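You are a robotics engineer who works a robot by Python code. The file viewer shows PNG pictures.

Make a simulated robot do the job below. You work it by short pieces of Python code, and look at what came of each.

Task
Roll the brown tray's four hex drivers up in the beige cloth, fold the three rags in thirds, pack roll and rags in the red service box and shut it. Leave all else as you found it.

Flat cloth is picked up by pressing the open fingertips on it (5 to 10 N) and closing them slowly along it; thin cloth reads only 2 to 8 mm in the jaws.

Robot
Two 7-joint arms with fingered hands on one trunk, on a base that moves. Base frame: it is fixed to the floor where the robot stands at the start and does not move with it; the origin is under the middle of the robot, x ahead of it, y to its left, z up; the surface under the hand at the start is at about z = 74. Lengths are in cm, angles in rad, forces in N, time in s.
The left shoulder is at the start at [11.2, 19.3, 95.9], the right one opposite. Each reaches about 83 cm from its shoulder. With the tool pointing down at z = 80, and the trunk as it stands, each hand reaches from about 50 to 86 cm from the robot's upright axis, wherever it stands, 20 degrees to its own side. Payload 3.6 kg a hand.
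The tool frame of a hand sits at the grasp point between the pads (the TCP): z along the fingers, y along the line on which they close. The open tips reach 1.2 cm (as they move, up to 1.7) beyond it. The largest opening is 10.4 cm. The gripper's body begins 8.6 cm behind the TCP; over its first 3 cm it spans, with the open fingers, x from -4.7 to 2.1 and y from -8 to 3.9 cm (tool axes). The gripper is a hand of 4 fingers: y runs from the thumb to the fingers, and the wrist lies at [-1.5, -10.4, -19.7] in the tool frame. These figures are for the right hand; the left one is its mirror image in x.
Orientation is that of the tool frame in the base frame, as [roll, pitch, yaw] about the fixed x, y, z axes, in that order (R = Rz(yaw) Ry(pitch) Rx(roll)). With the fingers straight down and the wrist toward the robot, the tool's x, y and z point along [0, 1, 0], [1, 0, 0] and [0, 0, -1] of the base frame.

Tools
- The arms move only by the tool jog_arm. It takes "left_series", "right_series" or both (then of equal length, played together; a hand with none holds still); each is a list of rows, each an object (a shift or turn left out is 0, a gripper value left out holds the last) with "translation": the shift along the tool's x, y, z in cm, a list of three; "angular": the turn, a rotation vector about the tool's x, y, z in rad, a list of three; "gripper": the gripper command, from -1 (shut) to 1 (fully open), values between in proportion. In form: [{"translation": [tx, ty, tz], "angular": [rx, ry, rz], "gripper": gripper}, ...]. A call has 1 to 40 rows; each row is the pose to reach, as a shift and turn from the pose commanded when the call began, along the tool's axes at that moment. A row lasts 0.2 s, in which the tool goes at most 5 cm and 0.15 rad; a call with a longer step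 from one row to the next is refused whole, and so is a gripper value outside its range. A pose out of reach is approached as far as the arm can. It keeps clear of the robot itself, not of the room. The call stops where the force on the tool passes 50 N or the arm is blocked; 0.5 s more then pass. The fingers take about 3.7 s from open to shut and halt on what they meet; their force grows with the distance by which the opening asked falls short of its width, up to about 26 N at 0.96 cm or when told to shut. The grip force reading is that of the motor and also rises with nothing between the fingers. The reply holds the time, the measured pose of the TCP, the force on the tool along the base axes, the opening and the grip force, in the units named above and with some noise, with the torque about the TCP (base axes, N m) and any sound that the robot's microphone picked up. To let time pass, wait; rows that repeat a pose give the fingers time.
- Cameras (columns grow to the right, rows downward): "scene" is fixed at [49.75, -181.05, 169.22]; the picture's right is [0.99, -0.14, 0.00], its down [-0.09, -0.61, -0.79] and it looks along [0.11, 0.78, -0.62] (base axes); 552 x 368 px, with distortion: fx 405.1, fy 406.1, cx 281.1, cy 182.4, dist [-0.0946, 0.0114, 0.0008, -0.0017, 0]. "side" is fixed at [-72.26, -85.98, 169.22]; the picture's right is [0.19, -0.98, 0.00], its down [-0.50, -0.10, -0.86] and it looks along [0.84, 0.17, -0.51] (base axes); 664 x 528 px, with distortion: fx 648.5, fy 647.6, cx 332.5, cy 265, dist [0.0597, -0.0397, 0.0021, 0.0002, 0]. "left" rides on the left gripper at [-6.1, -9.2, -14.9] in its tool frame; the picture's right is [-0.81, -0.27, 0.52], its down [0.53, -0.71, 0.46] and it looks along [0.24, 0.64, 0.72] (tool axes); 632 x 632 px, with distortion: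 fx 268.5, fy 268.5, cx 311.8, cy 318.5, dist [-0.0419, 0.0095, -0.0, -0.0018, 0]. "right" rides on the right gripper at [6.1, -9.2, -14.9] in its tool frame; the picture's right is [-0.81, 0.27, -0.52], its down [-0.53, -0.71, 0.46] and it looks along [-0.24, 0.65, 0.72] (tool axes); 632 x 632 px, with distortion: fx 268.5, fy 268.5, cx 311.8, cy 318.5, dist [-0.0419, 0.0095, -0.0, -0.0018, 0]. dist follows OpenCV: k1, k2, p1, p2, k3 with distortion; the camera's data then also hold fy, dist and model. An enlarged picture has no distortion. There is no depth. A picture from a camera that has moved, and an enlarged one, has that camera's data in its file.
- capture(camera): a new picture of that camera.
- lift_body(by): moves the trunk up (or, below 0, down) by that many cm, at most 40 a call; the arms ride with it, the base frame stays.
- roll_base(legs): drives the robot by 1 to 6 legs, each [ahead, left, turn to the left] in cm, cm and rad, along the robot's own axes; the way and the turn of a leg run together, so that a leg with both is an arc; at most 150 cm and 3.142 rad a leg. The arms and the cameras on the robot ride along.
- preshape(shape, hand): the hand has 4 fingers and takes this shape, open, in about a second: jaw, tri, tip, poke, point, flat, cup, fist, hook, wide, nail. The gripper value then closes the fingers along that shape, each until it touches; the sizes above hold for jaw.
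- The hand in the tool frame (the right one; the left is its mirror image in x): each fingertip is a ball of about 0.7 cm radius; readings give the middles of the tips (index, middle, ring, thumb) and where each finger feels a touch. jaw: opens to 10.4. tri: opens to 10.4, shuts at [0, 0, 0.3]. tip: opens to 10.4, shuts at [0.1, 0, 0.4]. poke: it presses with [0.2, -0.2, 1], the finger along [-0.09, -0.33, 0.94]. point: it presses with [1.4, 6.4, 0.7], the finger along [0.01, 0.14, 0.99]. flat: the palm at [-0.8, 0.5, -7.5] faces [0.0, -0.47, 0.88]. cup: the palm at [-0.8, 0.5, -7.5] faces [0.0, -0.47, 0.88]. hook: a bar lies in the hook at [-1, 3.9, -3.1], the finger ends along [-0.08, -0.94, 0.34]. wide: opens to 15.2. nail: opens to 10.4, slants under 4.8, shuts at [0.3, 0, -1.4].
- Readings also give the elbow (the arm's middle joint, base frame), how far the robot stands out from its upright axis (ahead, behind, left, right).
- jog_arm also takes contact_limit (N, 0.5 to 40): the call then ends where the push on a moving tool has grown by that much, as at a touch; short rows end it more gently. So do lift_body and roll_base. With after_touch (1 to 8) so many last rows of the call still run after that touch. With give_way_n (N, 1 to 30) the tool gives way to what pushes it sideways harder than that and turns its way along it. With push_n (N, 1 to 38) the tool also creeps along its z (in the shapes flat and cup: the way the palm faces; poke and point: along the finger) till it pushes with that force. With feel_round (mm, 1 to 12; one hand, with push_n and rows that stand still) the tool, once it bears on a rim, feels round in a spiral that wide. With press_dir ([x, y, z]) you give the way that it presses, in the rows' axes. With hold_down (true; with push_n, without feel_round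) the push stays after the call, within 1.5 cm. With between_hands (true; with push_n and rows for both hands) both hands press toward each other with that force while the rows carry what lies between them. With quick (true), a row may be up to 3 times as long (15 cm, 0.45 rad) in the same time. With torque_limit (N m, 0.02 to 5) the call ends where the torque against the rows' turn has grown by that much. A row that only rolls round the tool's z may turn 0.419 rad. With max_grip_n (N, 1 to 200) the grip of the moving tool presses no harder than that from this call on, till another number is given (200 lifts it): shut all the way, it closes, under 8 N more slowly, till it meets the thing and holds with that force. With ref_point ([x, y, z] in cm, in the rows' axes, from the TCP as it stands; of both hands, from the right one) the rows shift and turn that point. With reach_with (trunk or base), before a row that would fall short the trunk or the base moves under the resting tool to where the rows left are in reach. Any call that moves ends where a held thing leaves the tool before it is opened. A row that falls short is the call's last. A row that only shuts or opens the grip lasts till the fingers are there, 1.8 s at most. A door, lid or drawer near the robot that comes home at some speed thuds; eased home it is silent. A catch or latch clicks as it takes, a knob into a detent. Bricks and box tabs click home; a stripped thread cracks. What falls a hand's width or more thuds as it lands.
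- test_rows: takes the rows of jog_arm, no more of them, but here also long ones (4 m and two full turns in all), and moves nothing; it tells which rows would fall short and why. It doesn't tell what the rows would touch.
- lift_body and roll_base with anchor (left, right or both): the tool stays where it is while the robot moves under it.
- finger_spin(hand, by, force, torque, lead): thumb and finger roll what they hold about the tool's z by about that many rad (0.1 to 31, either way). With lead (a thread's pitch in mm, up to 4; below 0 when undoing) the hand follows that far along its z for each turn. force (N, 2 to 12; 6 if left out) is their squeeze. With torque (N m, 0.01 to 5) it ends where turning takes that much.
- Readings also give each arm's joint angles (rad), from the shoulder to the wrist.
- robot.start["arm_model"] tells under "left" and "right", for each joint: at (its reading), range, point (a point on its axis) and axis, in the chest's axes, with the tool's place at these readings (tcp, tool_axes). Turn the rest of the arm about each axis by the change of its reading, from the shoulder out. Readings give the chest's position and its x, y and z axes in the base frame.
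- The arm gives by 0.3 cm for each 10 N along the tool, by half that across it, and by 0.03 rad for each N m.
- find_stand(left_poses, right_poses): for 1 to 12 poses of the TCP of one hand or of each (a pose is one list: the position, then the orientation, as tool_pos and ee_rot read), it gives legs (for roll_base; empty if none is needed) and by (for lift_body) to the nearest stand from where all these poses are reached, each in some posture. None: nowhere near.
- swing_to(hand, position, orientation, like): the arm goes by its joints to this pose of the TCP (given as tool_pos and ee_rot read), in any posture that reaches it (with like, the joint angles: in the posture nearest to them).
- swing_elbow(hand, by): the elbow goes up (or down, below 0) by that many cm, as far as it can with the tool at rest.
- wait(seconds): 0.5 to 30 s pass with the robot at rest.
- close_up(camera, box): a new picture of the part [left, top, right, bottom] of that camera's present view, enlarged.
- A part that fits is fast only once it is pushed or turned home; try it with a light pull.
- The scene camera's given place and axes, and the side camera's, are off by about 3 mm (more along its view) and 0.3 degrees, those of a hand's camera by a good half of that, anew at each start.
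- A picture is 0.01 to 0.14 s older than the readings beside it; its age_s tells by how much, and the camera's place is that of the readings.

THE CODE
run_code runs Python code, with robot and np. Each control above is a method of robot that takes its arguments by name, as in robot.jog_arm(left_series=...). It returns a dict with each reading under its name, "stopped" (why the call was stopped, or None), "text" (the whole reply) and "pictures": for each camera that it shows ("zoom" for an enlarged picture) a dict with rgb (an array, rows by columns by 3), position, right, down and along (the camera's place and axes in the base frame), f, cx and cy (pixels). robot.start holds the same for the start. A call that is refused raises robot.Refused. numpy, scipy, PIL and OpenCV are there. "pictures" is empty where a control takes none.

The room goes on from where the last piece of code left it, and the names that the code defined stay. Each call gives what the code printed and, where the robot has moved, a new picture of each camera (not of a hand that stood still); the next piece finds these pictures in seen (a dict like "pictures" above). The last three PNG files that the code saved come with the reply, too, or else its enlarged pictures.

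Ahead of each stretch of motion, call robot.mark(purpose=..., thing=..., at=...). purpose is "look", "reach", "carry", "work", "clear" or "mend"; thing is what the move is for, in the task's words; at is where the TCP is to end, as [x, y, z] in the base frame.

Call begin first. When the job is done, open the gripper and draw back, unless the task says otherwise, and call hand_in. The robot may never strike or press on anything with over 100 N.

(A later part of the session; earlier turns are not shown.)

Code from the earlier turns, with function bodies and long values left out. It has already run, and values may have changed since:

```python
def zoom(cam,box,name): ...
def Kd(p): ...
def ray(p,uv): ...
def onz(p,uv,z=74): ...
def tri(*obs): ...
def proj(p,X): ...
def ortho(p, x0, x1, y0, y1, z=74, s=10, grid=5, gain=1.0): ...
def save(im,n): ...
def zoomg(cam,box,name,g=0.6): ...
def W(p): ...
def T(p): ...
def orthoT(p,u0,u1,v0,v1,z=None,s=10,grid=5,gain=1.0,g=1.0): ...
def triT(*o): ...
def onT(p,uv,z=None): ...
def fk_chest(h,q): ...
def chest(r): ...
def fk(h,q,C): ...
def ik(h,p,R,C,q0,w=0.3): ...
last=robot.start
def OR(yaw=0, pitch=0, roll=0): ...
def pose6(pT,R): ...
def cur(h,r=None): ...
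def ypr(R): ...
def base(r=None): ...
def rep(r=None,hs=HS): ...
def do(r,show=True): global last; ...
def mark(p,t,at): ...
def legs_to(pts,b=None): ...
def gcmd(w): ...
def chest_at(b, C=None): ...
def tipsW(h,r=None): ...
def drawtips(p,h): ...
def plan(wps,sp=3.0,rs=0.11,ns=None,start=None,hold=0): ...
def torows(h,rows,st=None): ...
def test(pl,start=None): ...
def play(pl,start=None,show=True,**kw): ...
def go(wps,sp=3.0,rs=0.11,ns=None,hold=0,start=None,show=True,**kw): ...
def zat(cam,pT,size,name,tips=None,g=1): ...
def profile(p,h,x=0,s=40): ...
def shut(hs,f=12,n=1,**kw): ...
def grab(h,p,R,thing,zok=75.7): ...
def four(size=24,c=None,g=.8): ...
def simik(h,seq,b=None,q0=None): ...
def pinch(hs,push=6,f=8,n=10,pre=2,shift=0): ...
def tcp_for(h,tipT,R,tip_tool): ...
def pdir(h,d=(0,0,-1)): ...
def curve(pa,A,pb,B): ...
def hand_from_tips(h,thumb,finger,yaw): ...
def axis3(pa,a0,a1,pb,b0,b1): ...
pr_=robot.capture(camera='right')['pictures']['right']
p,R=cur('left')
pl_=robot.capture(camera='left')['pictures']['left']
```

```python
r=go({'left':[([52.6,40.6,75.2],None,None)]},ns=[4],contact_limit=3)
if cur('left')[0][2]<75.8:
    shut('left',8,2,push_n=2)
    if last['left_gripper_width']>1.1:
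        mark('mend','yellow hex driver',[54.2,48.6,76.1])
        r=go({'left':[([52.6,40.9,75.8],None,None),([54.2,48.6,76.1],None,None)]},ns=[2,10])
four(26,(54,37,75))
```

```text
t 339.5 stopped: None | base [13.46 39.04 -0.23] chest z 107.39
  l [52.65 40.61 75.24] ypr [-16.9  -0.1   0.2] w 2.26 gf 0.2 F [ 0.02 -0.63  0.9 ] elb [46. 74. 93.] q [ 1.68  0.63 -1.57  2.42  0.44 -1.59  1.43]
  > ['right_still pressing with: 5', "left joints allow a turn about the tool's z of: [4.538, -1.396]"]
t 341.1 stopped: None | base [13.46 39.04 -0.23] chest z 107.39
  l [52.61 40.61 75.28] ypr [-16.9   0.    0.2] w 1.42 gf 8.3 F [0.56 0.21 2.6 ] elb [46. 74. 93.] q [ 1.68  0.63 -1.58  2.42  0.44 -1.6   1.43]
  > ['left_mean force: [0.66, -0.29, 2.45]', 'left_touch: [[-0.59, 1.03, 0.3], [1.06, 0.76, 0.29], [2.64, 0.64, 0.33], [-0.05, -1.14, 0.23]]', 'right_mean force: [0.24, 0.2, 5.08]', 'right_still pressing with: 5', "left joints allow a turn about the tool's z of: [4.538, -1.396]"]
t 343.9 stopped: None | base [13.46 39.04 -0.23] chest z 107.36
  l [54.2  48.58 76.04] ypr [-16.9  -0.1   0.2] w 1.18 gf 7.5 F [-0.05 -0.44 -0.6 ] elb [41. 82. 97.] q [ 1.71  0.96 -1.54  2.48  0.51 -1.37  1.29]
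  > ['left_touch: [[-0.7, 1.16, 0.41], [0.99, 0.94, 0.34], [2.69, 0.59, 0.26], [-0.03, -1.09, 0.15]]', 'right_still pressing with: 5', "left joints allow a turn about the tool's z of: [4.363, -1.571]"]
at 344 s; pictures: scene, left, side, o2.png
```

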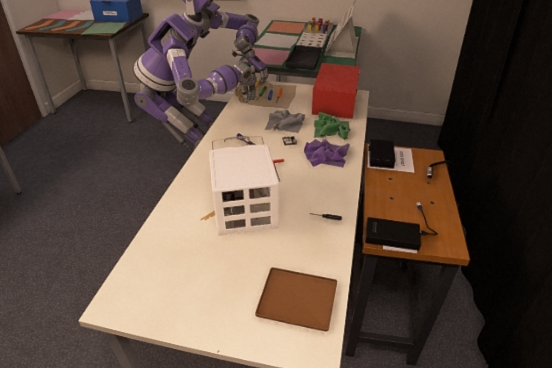

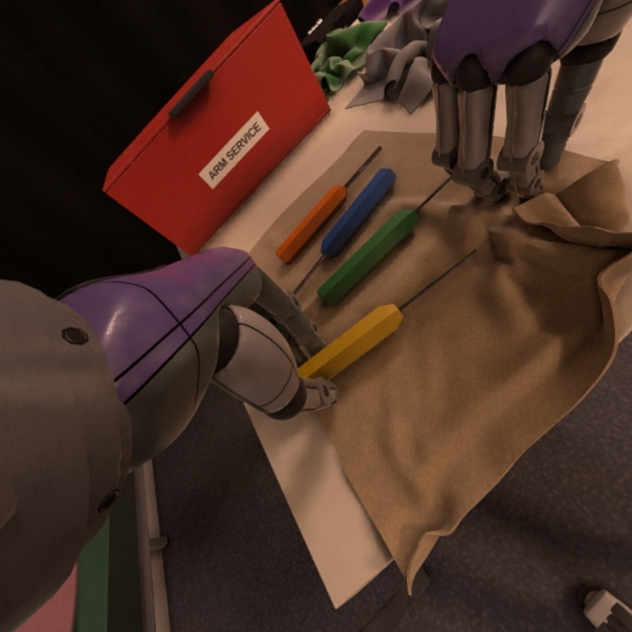

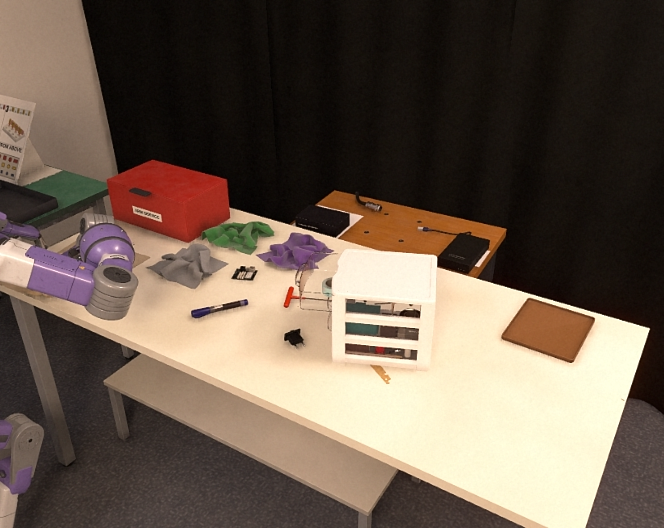

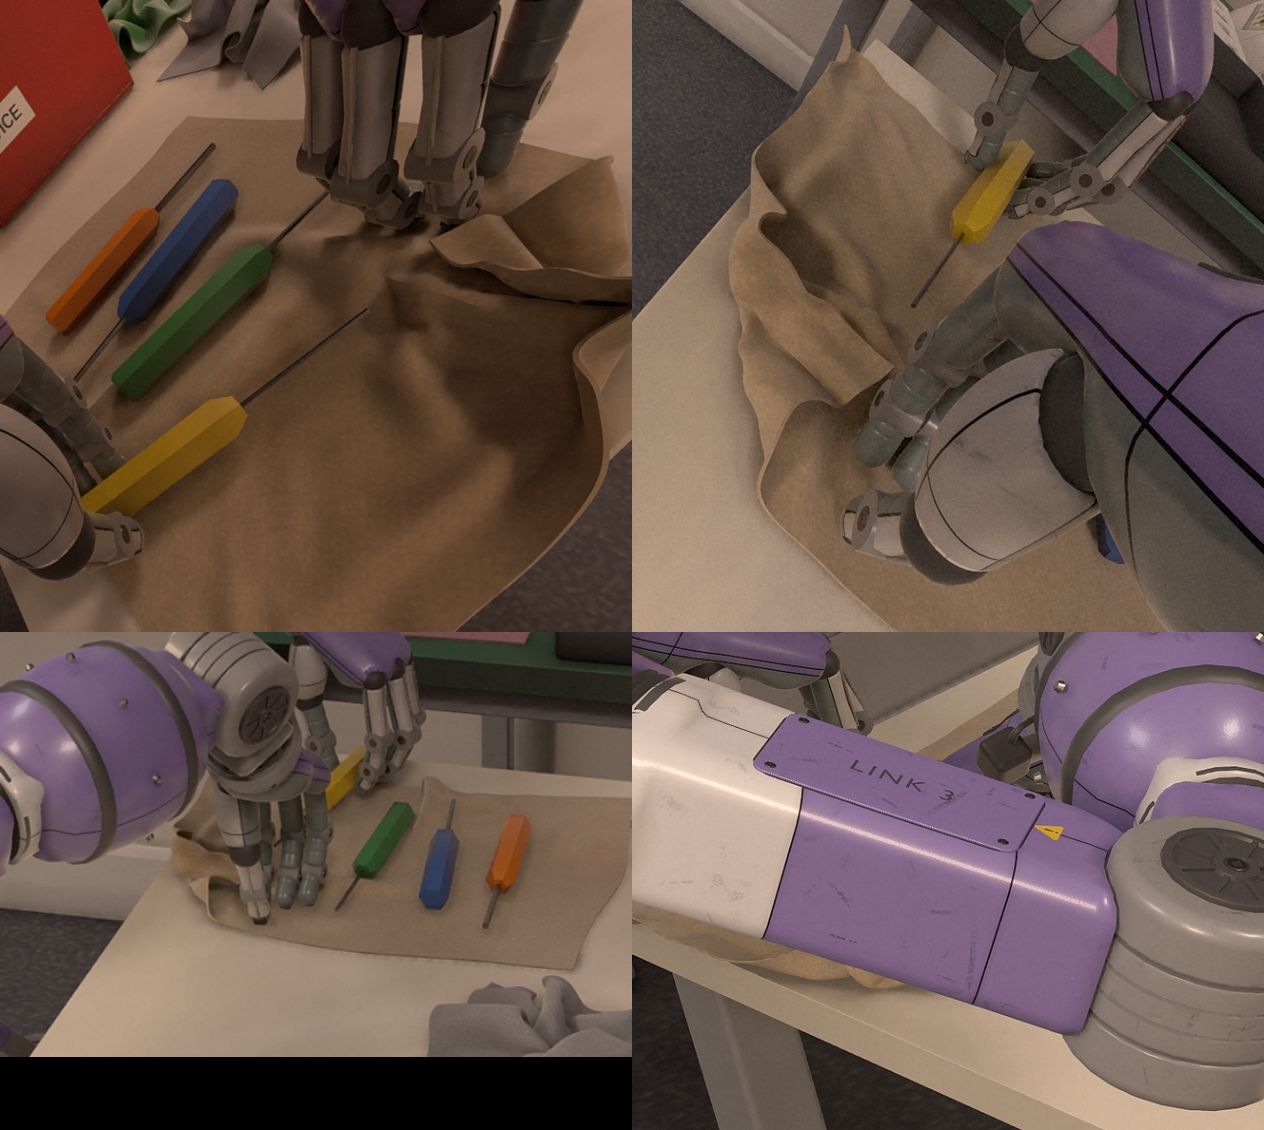

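```python
pl_=robot.capture(camera='left')['pictures']['left']
save(np.hstack([orthoT(pl_,40,78,22,56,z=75.2,s=20,g=.75),orthoT(pl_,40,78,22,56,z=76.1,s=20,g=.75)]),'o1')
b=zat('scene',(60,38,75),28,'b4',g=.8)
save(orthoT(b,40,86,18,60,z=75.2,s=18,g=.8),'o2')
```

```text
at 344 s; pictures: o1.png, o2.png
```

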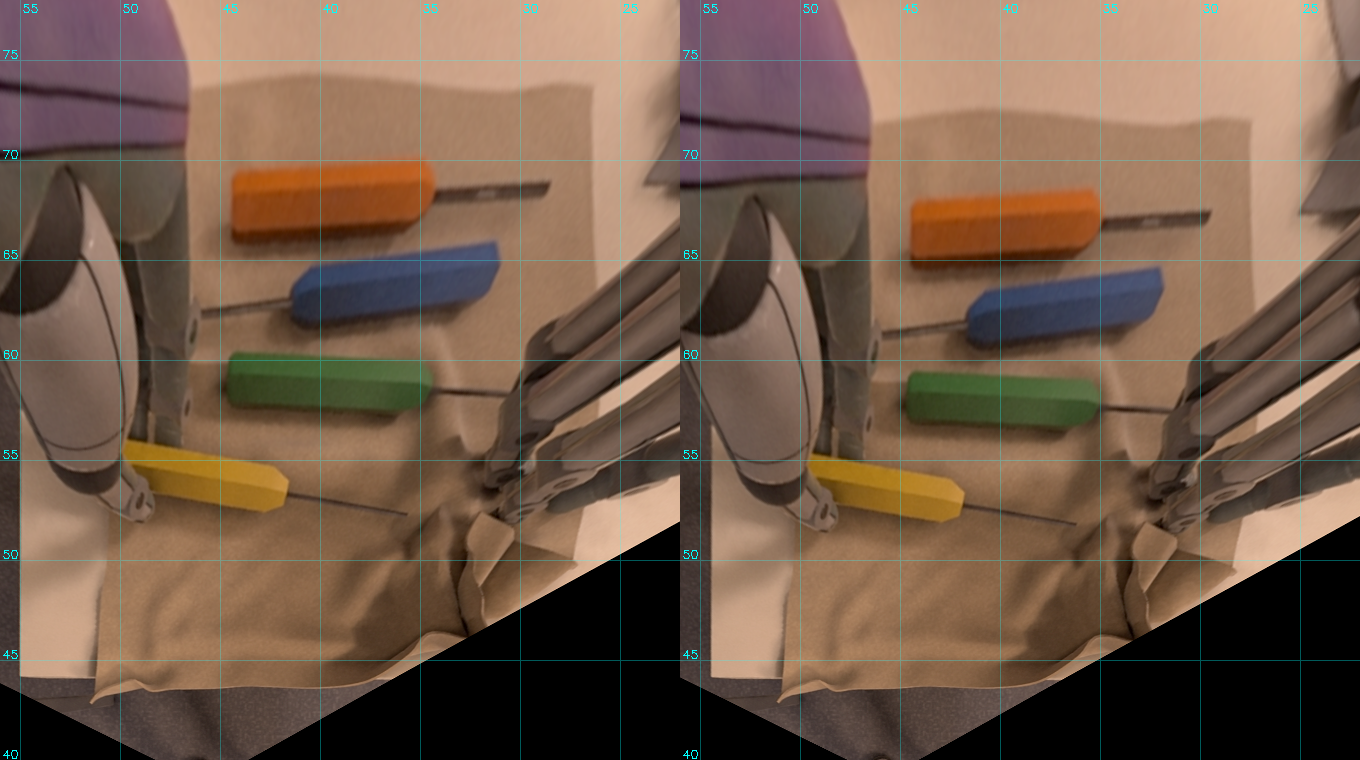

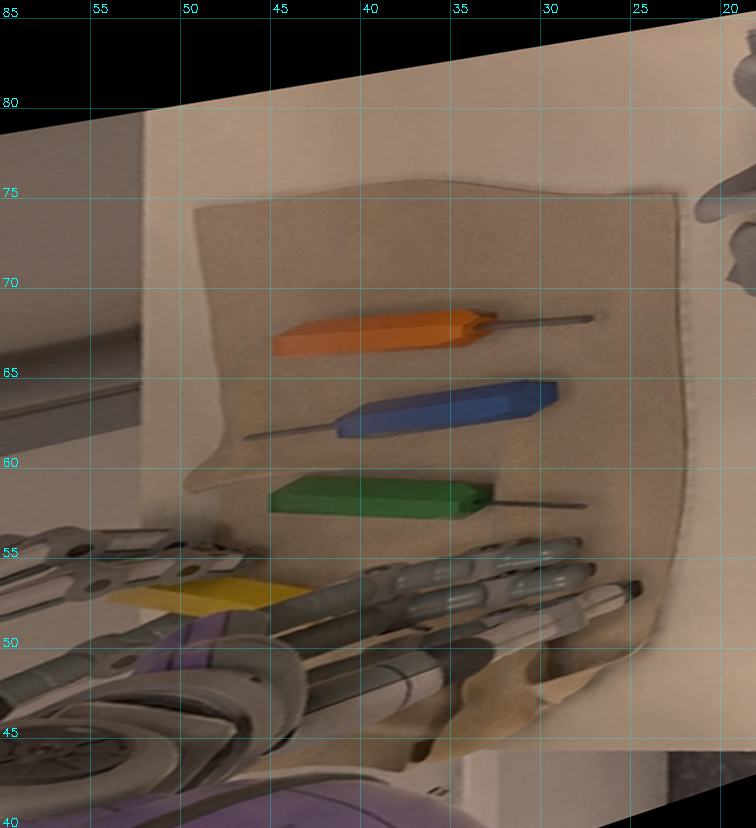

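```python
mark('mend','yellow hex driver',[61.05,41.3,77.2])
r=go({'left':[([54.5,48.4,77.5],None,None),([56.5,46.5,79],OR(-13),None),([60,42.5,79],OR(-8),None),([61.05,41.3,78.2],OR(-6.5),None)],
      'right':[([53.2,29.3,75.7],None,1.3),([50.5,29.2,75.65],None,1.5),([47,28.2,75.6],None,1.6),([44.6,27.3,75.6],None,1.6)]},ns=[2,4,4,4])
pl_=robot.capture(camera='left')['pictures']['left']
save(np.hstack([orthoT(pl_,40,78,22,56,z=75.2,s=20,g=.75),orthoT(pl_,40,78,22,56,z=78.2,s=20,g=.75)]),'o1')
four(28,(54,34,75))
```

```text
t 347.7 stopped: None | base [13.46 39.04 -0.23] chest z 107.3
  l [61.06 41.28 78.22] ypr [-6.7  0.1  0.1] w 1.18 gf 7.9 F [ 0.23 -0.34 -0.7 ] elb [48. 73. 96.] q [ 1.79  0.59 -1.47  2.19  0.61 -1.58  1.42]
  r [44.56 27.24 75.4 ] ypr [89.9 -0.2  0. ] w 1.66 gf 0.0 F [0.43 0.27 0.4 ] elb [32. -9. 96.] q [ 1.25  1.18 -1.03  2.44  1.4  -1.02 -0.49]
  > ['left_touch: [[-0.79, 1.08, 0.35], [1.02, 0.93, 0.35], [2.69, 0.56, 0.32], [-0.02, -1.09, 0.29]]', "left joints allow a turn about the tool's z of: [4.189, -1.571]", "right joints allow a turn about the tool's z of: [0.175, -1.745]"]
at 348 s; pictures: scene, right, left, side, o1.png, o2.png
```

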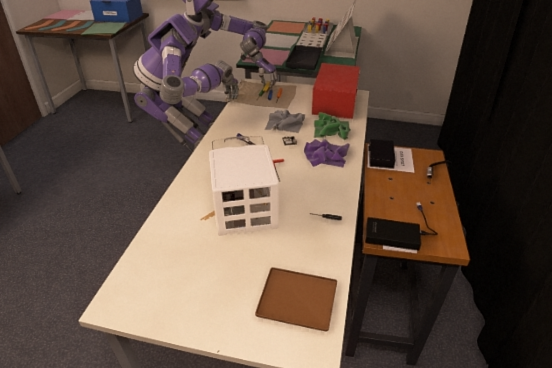

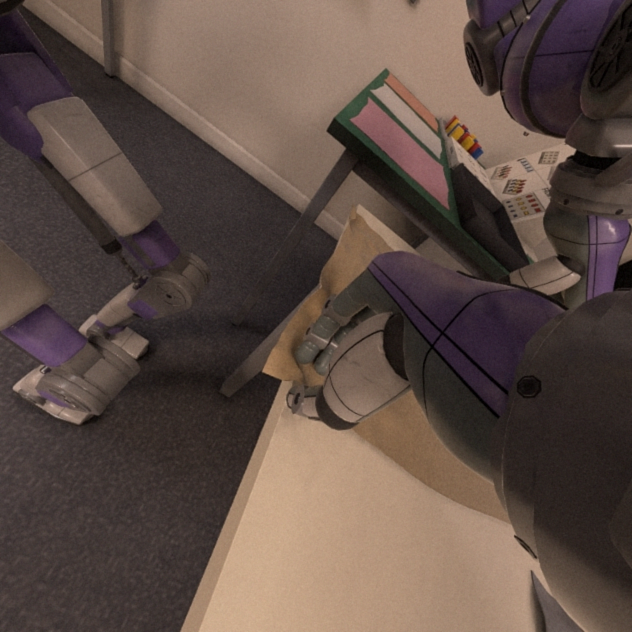

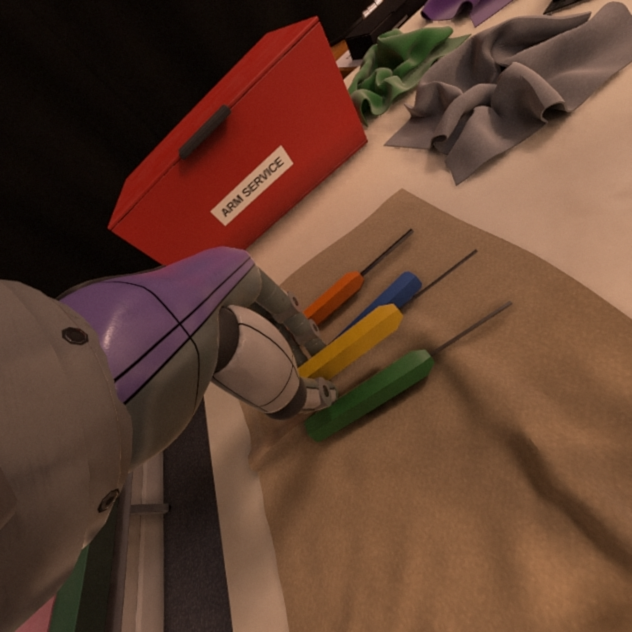

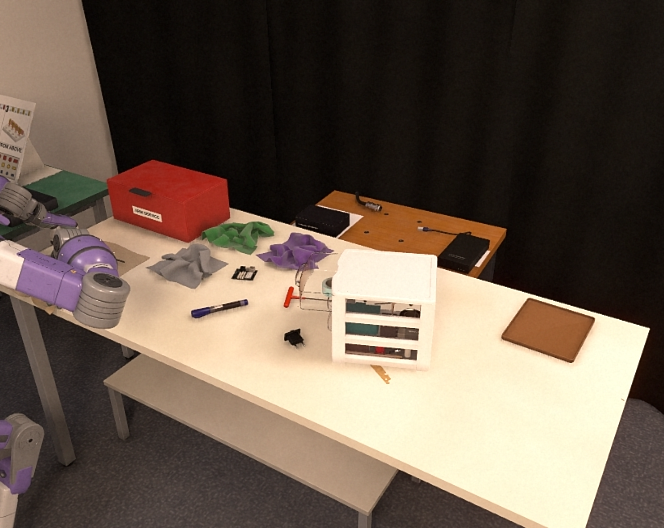

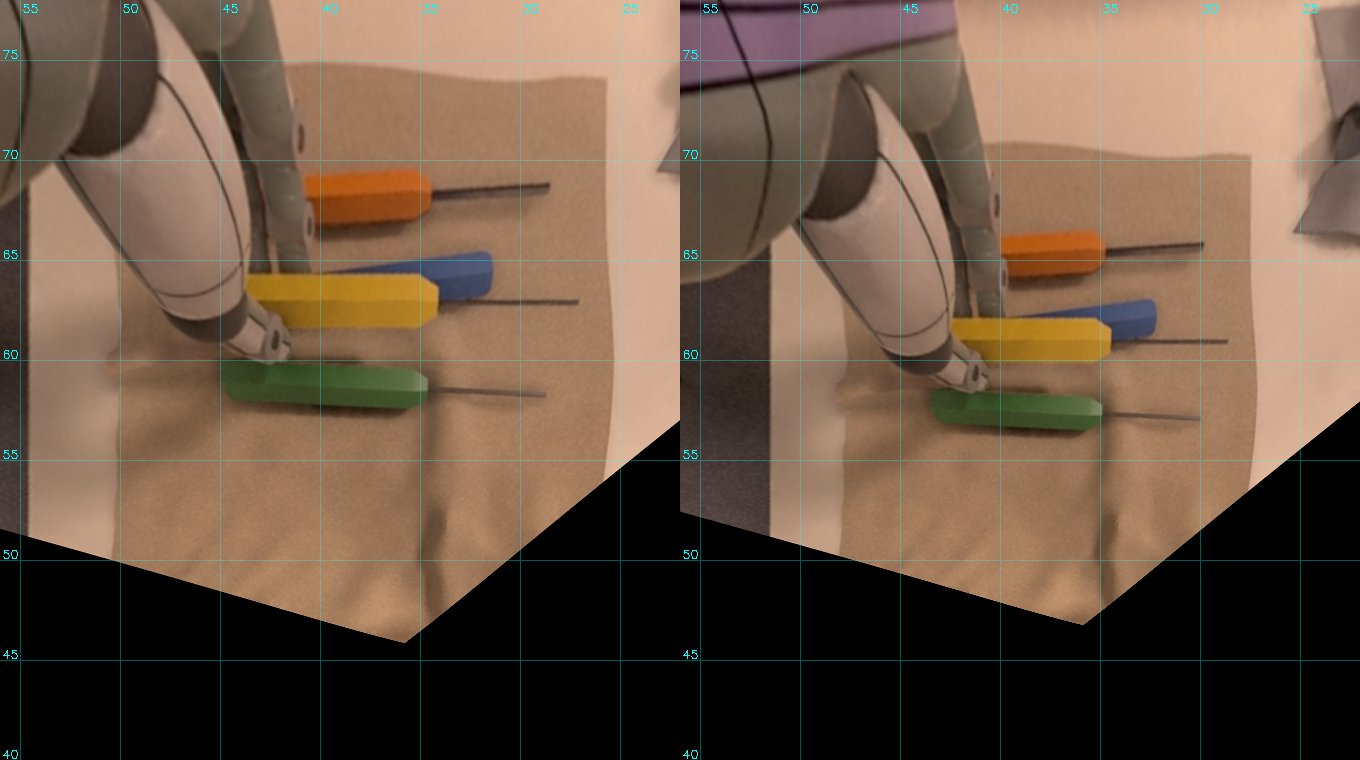

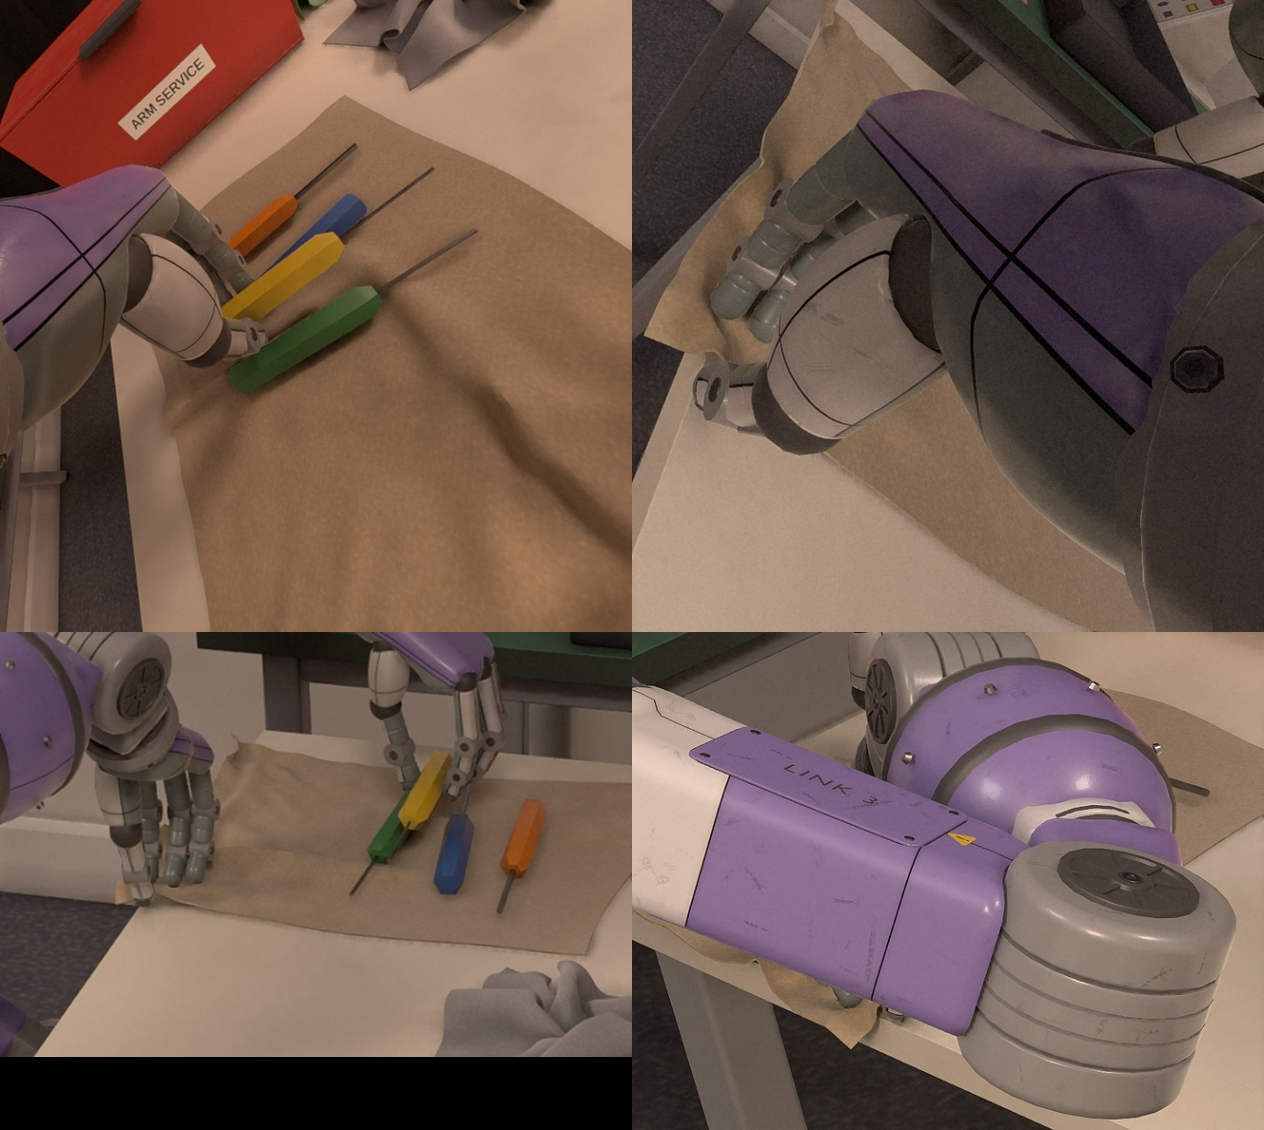

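```python
r=go({'left':[([60.95,41.3,77.4],OR(-5),None),([60.95,41.3,75.6],None,None)]},ns=[2,6],contact_limit=1.5)
p,R=cur('left')
mark('mend','orange hex driver',[68,41,78])
r=go({'left':[(p+[0,0,.1],None,2.2),(p+[0,0,.3],None,2.3),([62.5,41.2,79.3],None,2.3),([67.5,41,78.8],OR(-2),2.3)],
      'right':[([44.6,27.1,76.5],None,1.7),([45.5,26.5,79],None,2.0),([50,25.5,81],None,2.6),([57,24.5,82],None,3.2)]},ns=[3,1,3,3])
pl_=robot.capture(camera='left')['pictures']['left']
save(orthoT(pl_,44,80,22,56,z=75.2,s=20,g=.75),'o1')
four(26,(62,38,75))
```

```text
t 349.3 stopped: stopped in row 5 (left hand): the force on the tool changed by as much as was asked; the commanded pose now lies on the row's line, as far along as the tool got | base [13.46 39.04 -0.23] chest z 107.3
  l [61.   41.28 77.16] ypr [-5.   0.   0.1] w 1.18 gf 8.2 F [ 0.34 -0.62  0.  ] elb [48. 72. 95.] q [ 1.77  0.58 -1.48  2.18  0.57 -1.59  1.45]
  > ['left_touch: [[-0.66, 1.06, 0.29], [0.94, 0.92, 0.31], [2.7, 0.52, 0.31], [-0.07, -1.06, 0.27]]', "left joints allow a turn about the tool's z of: [4.189, -1.571]", "stopped in row 5 (left hand): the force on the tool changed by as much as was asked; the commanded pose now lies on the row's line, as far along as the tool got"]
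t 351.8 stopped: None | base [13.46 39.04 -0.23] chest z 107.26
  l [67.5  41.06 78.82] ypr [-1.9 -0.2 -0.3] w 2.41 gf 0.1 F [ 0.09  0.03 -0.2 ] elb [49. 71. 97.] q [ 1.83  0.52 -1.42  1.95  0.66 -1.51  1.36]
  r [57.03 24.55 82.01] ypr [90.  -0.1  0.1] w 3.19 gf 0.0 F [-0.03  0.09  0.4 ] elb [38. -6. 96.] q [ 1.51  1.   -0.9   2.02  1.71 -1.3  -0.7 ]
  > ["left joints allow a turn about the tool's z of: [3.84, -1.92]", "right joints allow a turn about the tool's z of: [2.967, -2.618]"]
at 352 s; pictures: scene, right, left, side, o1.png, o2.png
```

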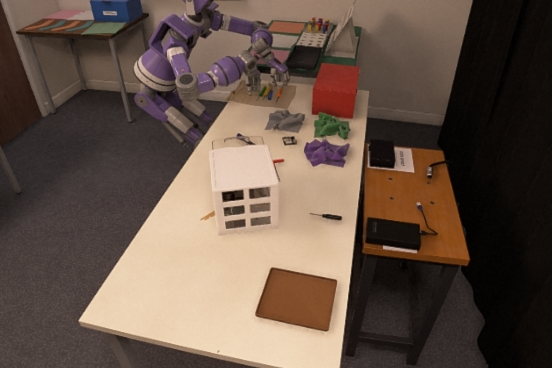

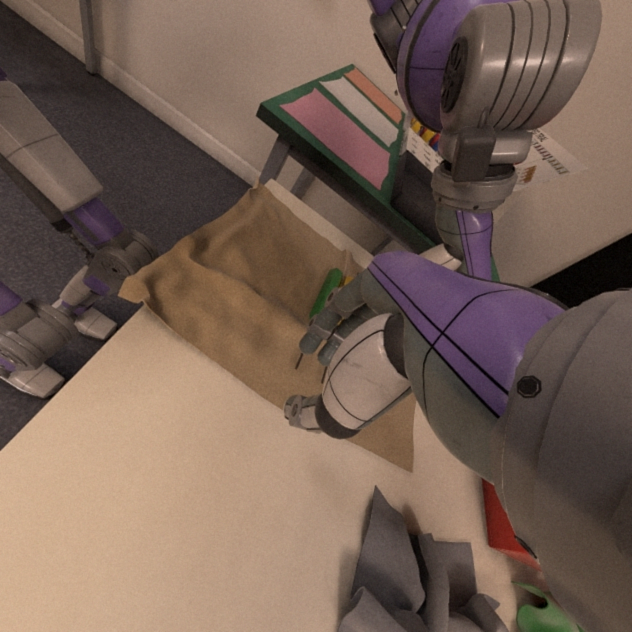

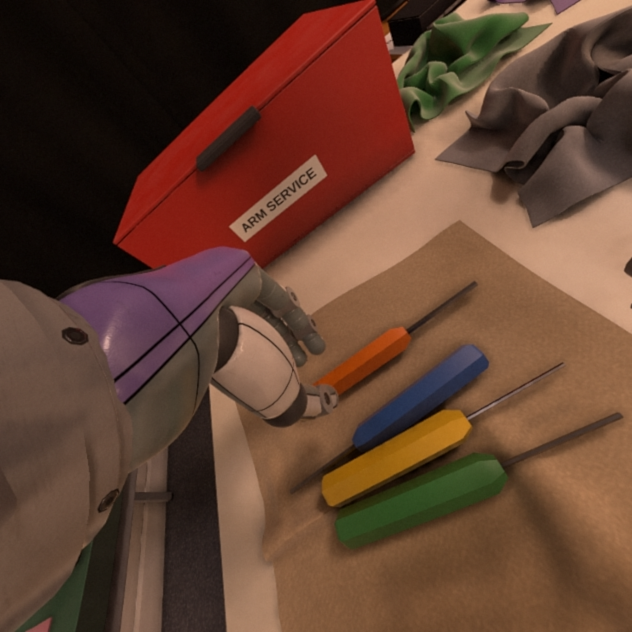

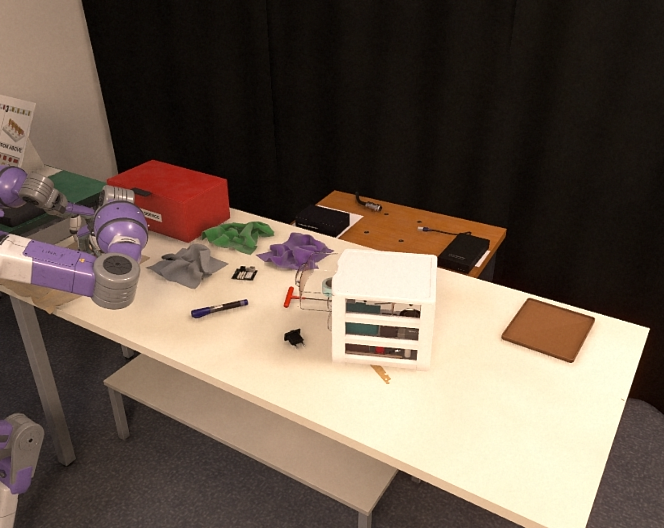

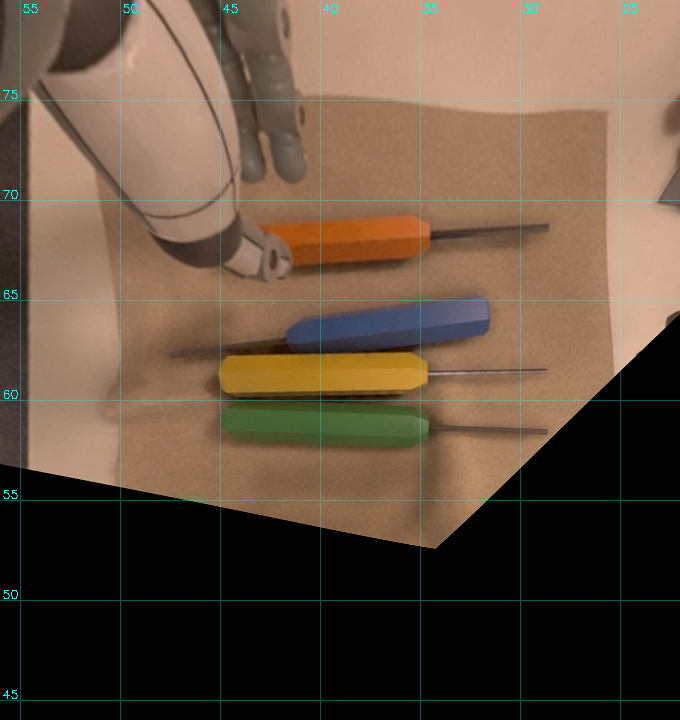

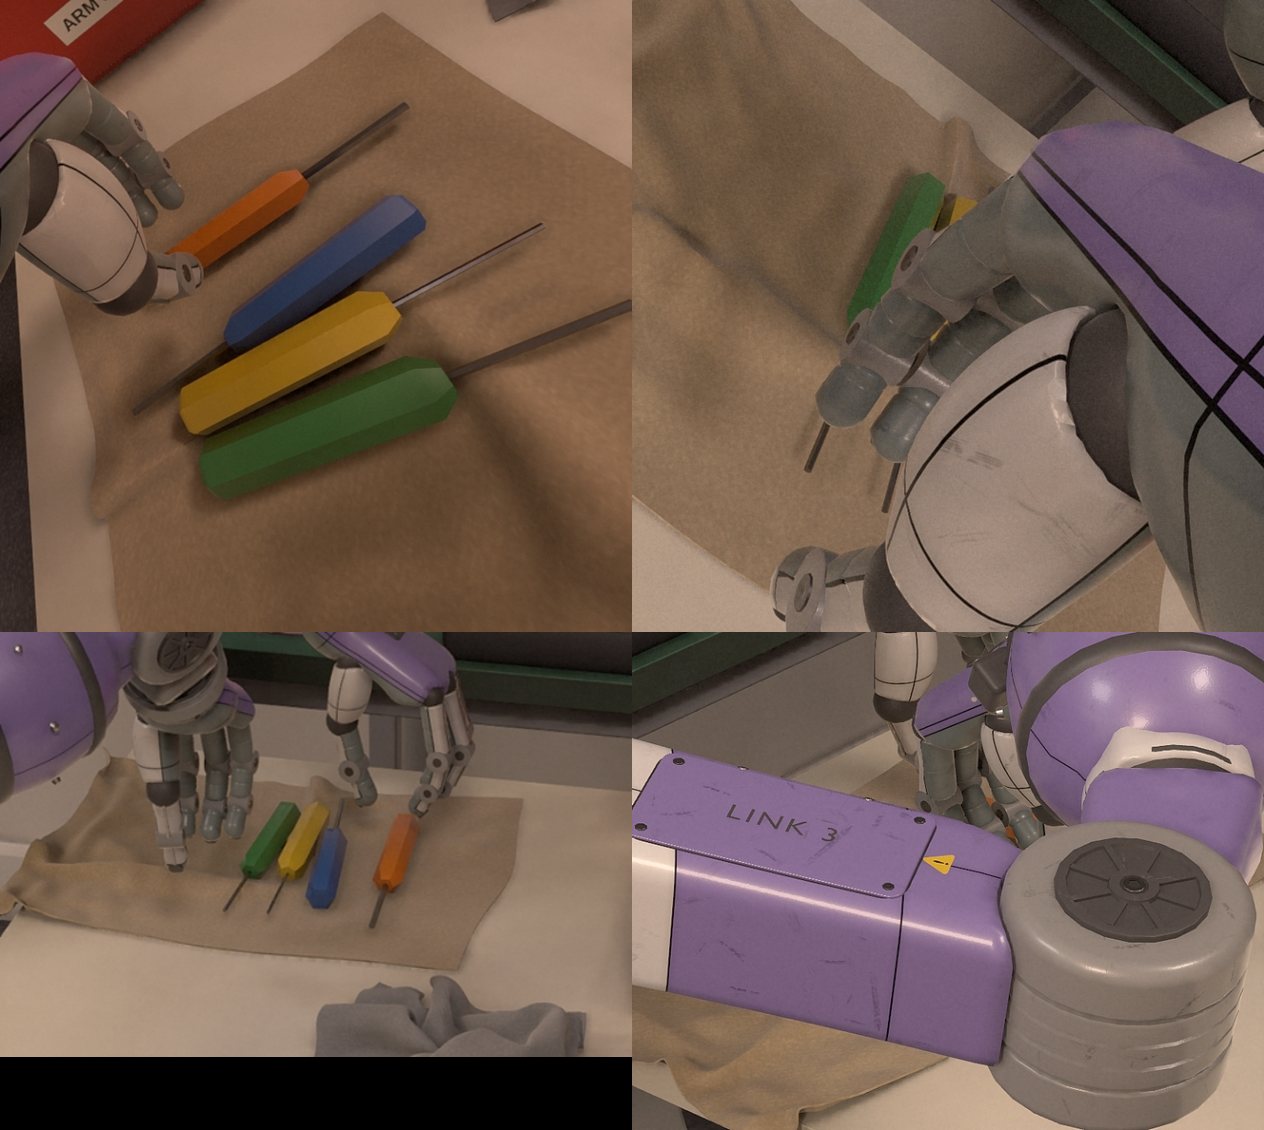

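```python
R=OR(-3)
r=go({'left':[([67.9,41,76.7],R,2.25),([67.9,41,75.2],R,None)]},ns=[3,4],contact_limit=3)
if cur('left')[0][2]<75.8:
    shut('left',8,2,push_n=2)
    if last['left_gripper_width']>1.1:
        mark('mend','orange hex driver',[60.1,41.2,77.1])
        r=go({'left':[([67.6,41,78],None,None),([63.5,41.1,79.3],None,None),([60.1,41.2,78.3],OR(-6.5),None)],
              'right':[([58,24.2,82],None,None),([61,23.5,82],None,None),([65,23.5,82],None,None)]},ns=[3,3,3])
pl_=robot.capture(camera='left')['pictures']['left']
save(np.hstack([orthoT(pl_,50,78,22,56,z=75.2,s=20,g=.75),orthoT(pl_,50,78,22,56,z=78.2,s=20,g=.75)]),'o1')
```

```text
t 353.8 stopped: None | base [13.46 39.04 -0.23] chest z 107.27
  l [67.87 41.01 75.23] ypr [-3.   0.2  0.3] w 2.36 gf 0.0 F [ 0.07 -0.19  2.1 ] elb [49. 71. 95.] q [ 1.77  0.51 -1.46  1.9   0.58 -1.44  1.34]
  > ["left joints allow a turn about the tool's z of: [3.665, -2.094]"]
t 355.1 stopped: None | base [13.46 39.04 -0.23] chest z 107.27
  l [67.86 41.03 75.26] ypr [-3.   0.2  0.4] w 1.43 gf 7.9 F [0.06 0.13 2.6 ] elb [49. 71. 95.] q [ 1.77  0.52 -1.46  1.9   0.58 -1.44  1.34]
  > ['left_mean force: [-0.11, -0.26, 1.72]', 'left_touch: [[-0.61, 1.12, 0.19], [0.97, 0.73, 0.34], [2.58, 0.46, 0.32], [0.01, -1.21, 0.28]]', 'right_mean force: [0.34, 0.04, 0.33]', "left joints allow a turn about the tool's z of: [3.665, -2.094]"]
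t 357.3 stopped: None | base [13.46 39.04 -0.23] chest z 107.32
  l [60.13 41.22 78.26] ypr [-6.6 -0.  -0.5] w 1.38 gf 8.2 F [ 0.23 -0.34 -0.6 ] elb [48. 73. 96.] q [ 1.77  0.59 -1.45  2.23  0.59 -1.6   1.43]
  r [65.04 23.45 81.99] ypr [90.  -0.1  0.1] w 3.19 gf 0.1 F [0.25 0.2  0.4 ] elb [43. -2. 96.] q [ 1.63  0.83 -0.93  1.66  1.72 -1.4  -0.89]
  > ['left_touch: [[-0.65, 1.11, 0.31], [0.95, 0.78, 0.3], [2.56, 0.44, 0.32], [-0.02, -1.16, 0.33]]', "left joints allow a turn about the tool's z of: [4.189, -1.571]", "right joints allow a turn about the tool's z of: [3.316, -2.269]"]
at 357 s; pictures: scene, right, left, side, o1.png
```

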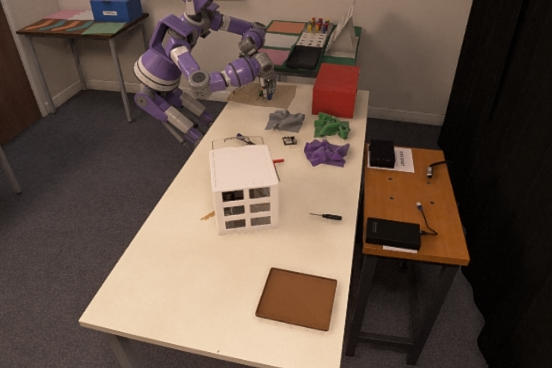

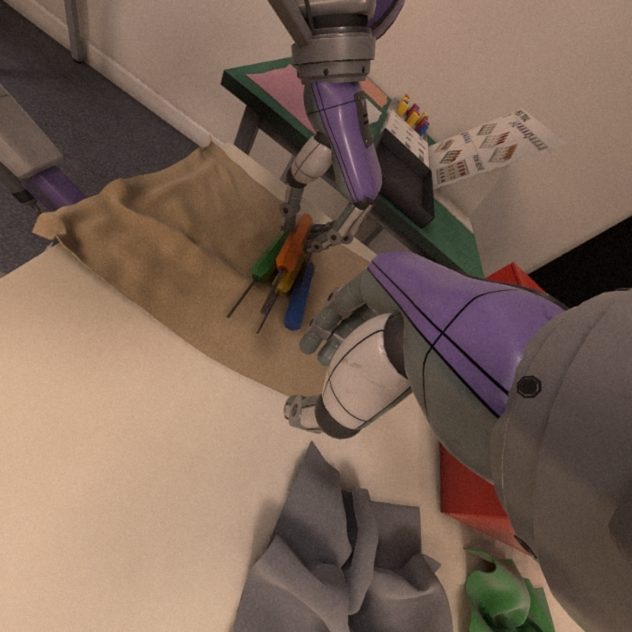

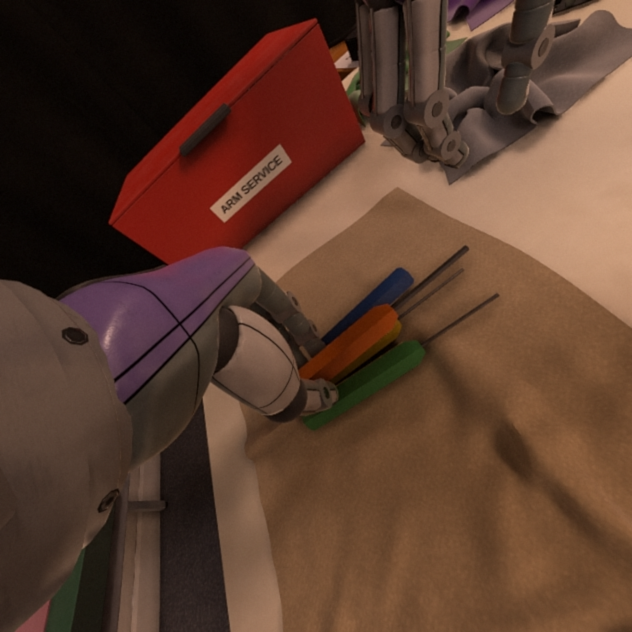

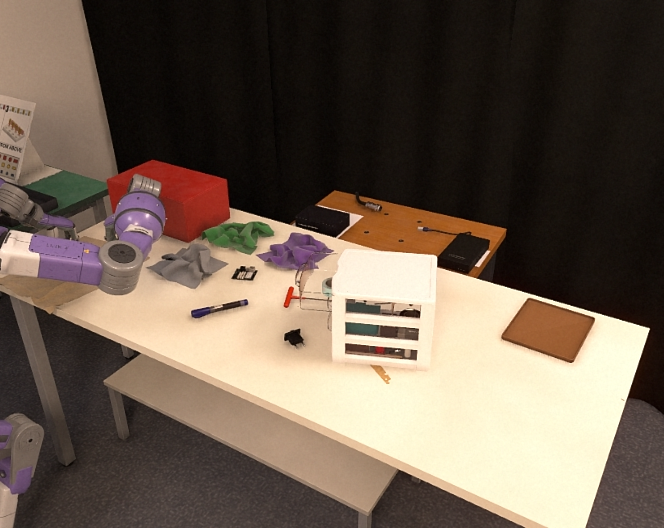

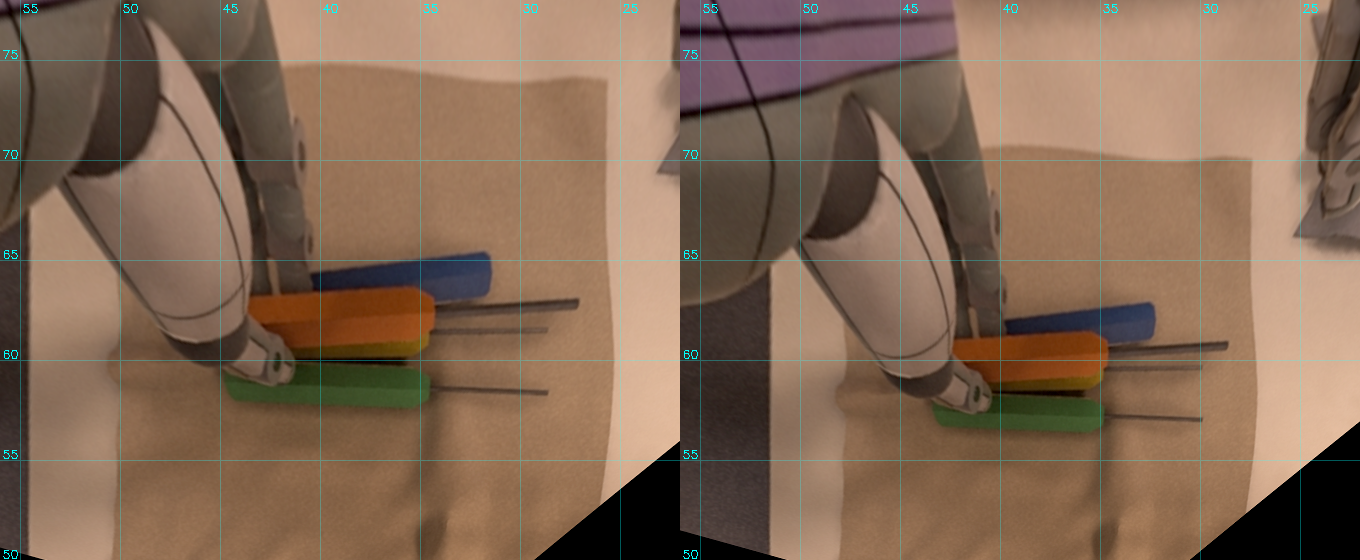

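```python
r=go({'left':[([59.95,41.2,77.7],OR(-9),None),([59.95,41.2,76.6],None,None)]},ns=[2,4],contact_limit=1.2)
p,R=cur('left')
mark('reach','beige cloth',[72.9,48.3,76.5])
r=go({'left':[(p+[0,0,.1],None,2.2),(p+[0,0,.2],None,2.4),(p+[.5,.5,2.8],None,2.6),([66,45,81],OR(-48),3.6),([72.9,48.3,77.6],OR(-90),4.6)],
      'right':[([65.5,23.5,82],None,None),([66,23.6,82],None,None),([67.5,24.3,81.8],None,3.5),([71.5,26.5,80.5],None,4.2),([73.8,28.85,77.6],OR(90),4.6)]},ns=[3,1,3,7,8])
pr_=robot.capture(camera='right')['pictures']['right'];pl_=robot.capture(camera='left')['pictures']['left']
save(np.hstack([orthoT(pl_,52,82,20,56,z=74.2,s=20,g=.75),orthoT(pr_,52,82,20,56,z=74.2,s=20,g=.75)]),'o1')
four(28,(66,38,75))
```

```text
t 359.0 stopped: stopped in row 6 (left hand): the force on the tool changed by as much as was asked; the commanded pose now lies on the row's line, as far along as the tool got | base [13.46 39.04 -0.23] chest z 107.32
  l [59.93 41.19 77.1 ] ypr [-8.9 -0.3  0.2] w 1.34 gf 7.8 F [-0.17 -0.7  -0.5 ] elb [48. 73. 95.] q [ 1.75  0.6  -1.46  2.22  0.57 -1.57  1.4 ]
  > ['left_touch: [[-0.74, 1.1, 0.21], [0.92, 0.76, 0.15], [2.63, 0.5, 0.32], [0.0, -1.2, 0.27]]', "left joints allow a turn about the tool's z of: [4.189, -1.571]", "stopped in row 6 (left hand): the force on the tool changed by as much as was asked; the commanded pose now lies on the row's line, as far along as the tool got"]
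t 363.9 stopped: None | base [13.46 39.04 -0.23] chest z 107.29
  l [72.88 48.25 77.73] ypr [-90.1   0.3   0. ] w 4.44 gf 0.1 F [ 0.02 -0.63 -0.1 ] elb [49. 73. 98.] q [ 1.86  0.58 -1.29  1.21  1.85 -1.22 -1.08]
  r [73.78 28.86 77.65] ypr [90.  -0.2  0. ] w 4.55 gf 0.0 F [0.49 0.4  0.6 ] elb [49.  7. 95.] q [ 1.72  0.49 -0.99  1.15  1.62 -1.39 -1.08]
  > ["left joints allow a turn about the tool's z of: [0.873, -3.84]", "right joints allow a turn about the tool's z of: [3.665, -0.698]"]
at 364 s; pictures: scene, right, left, side, o1.png, o2.png
```

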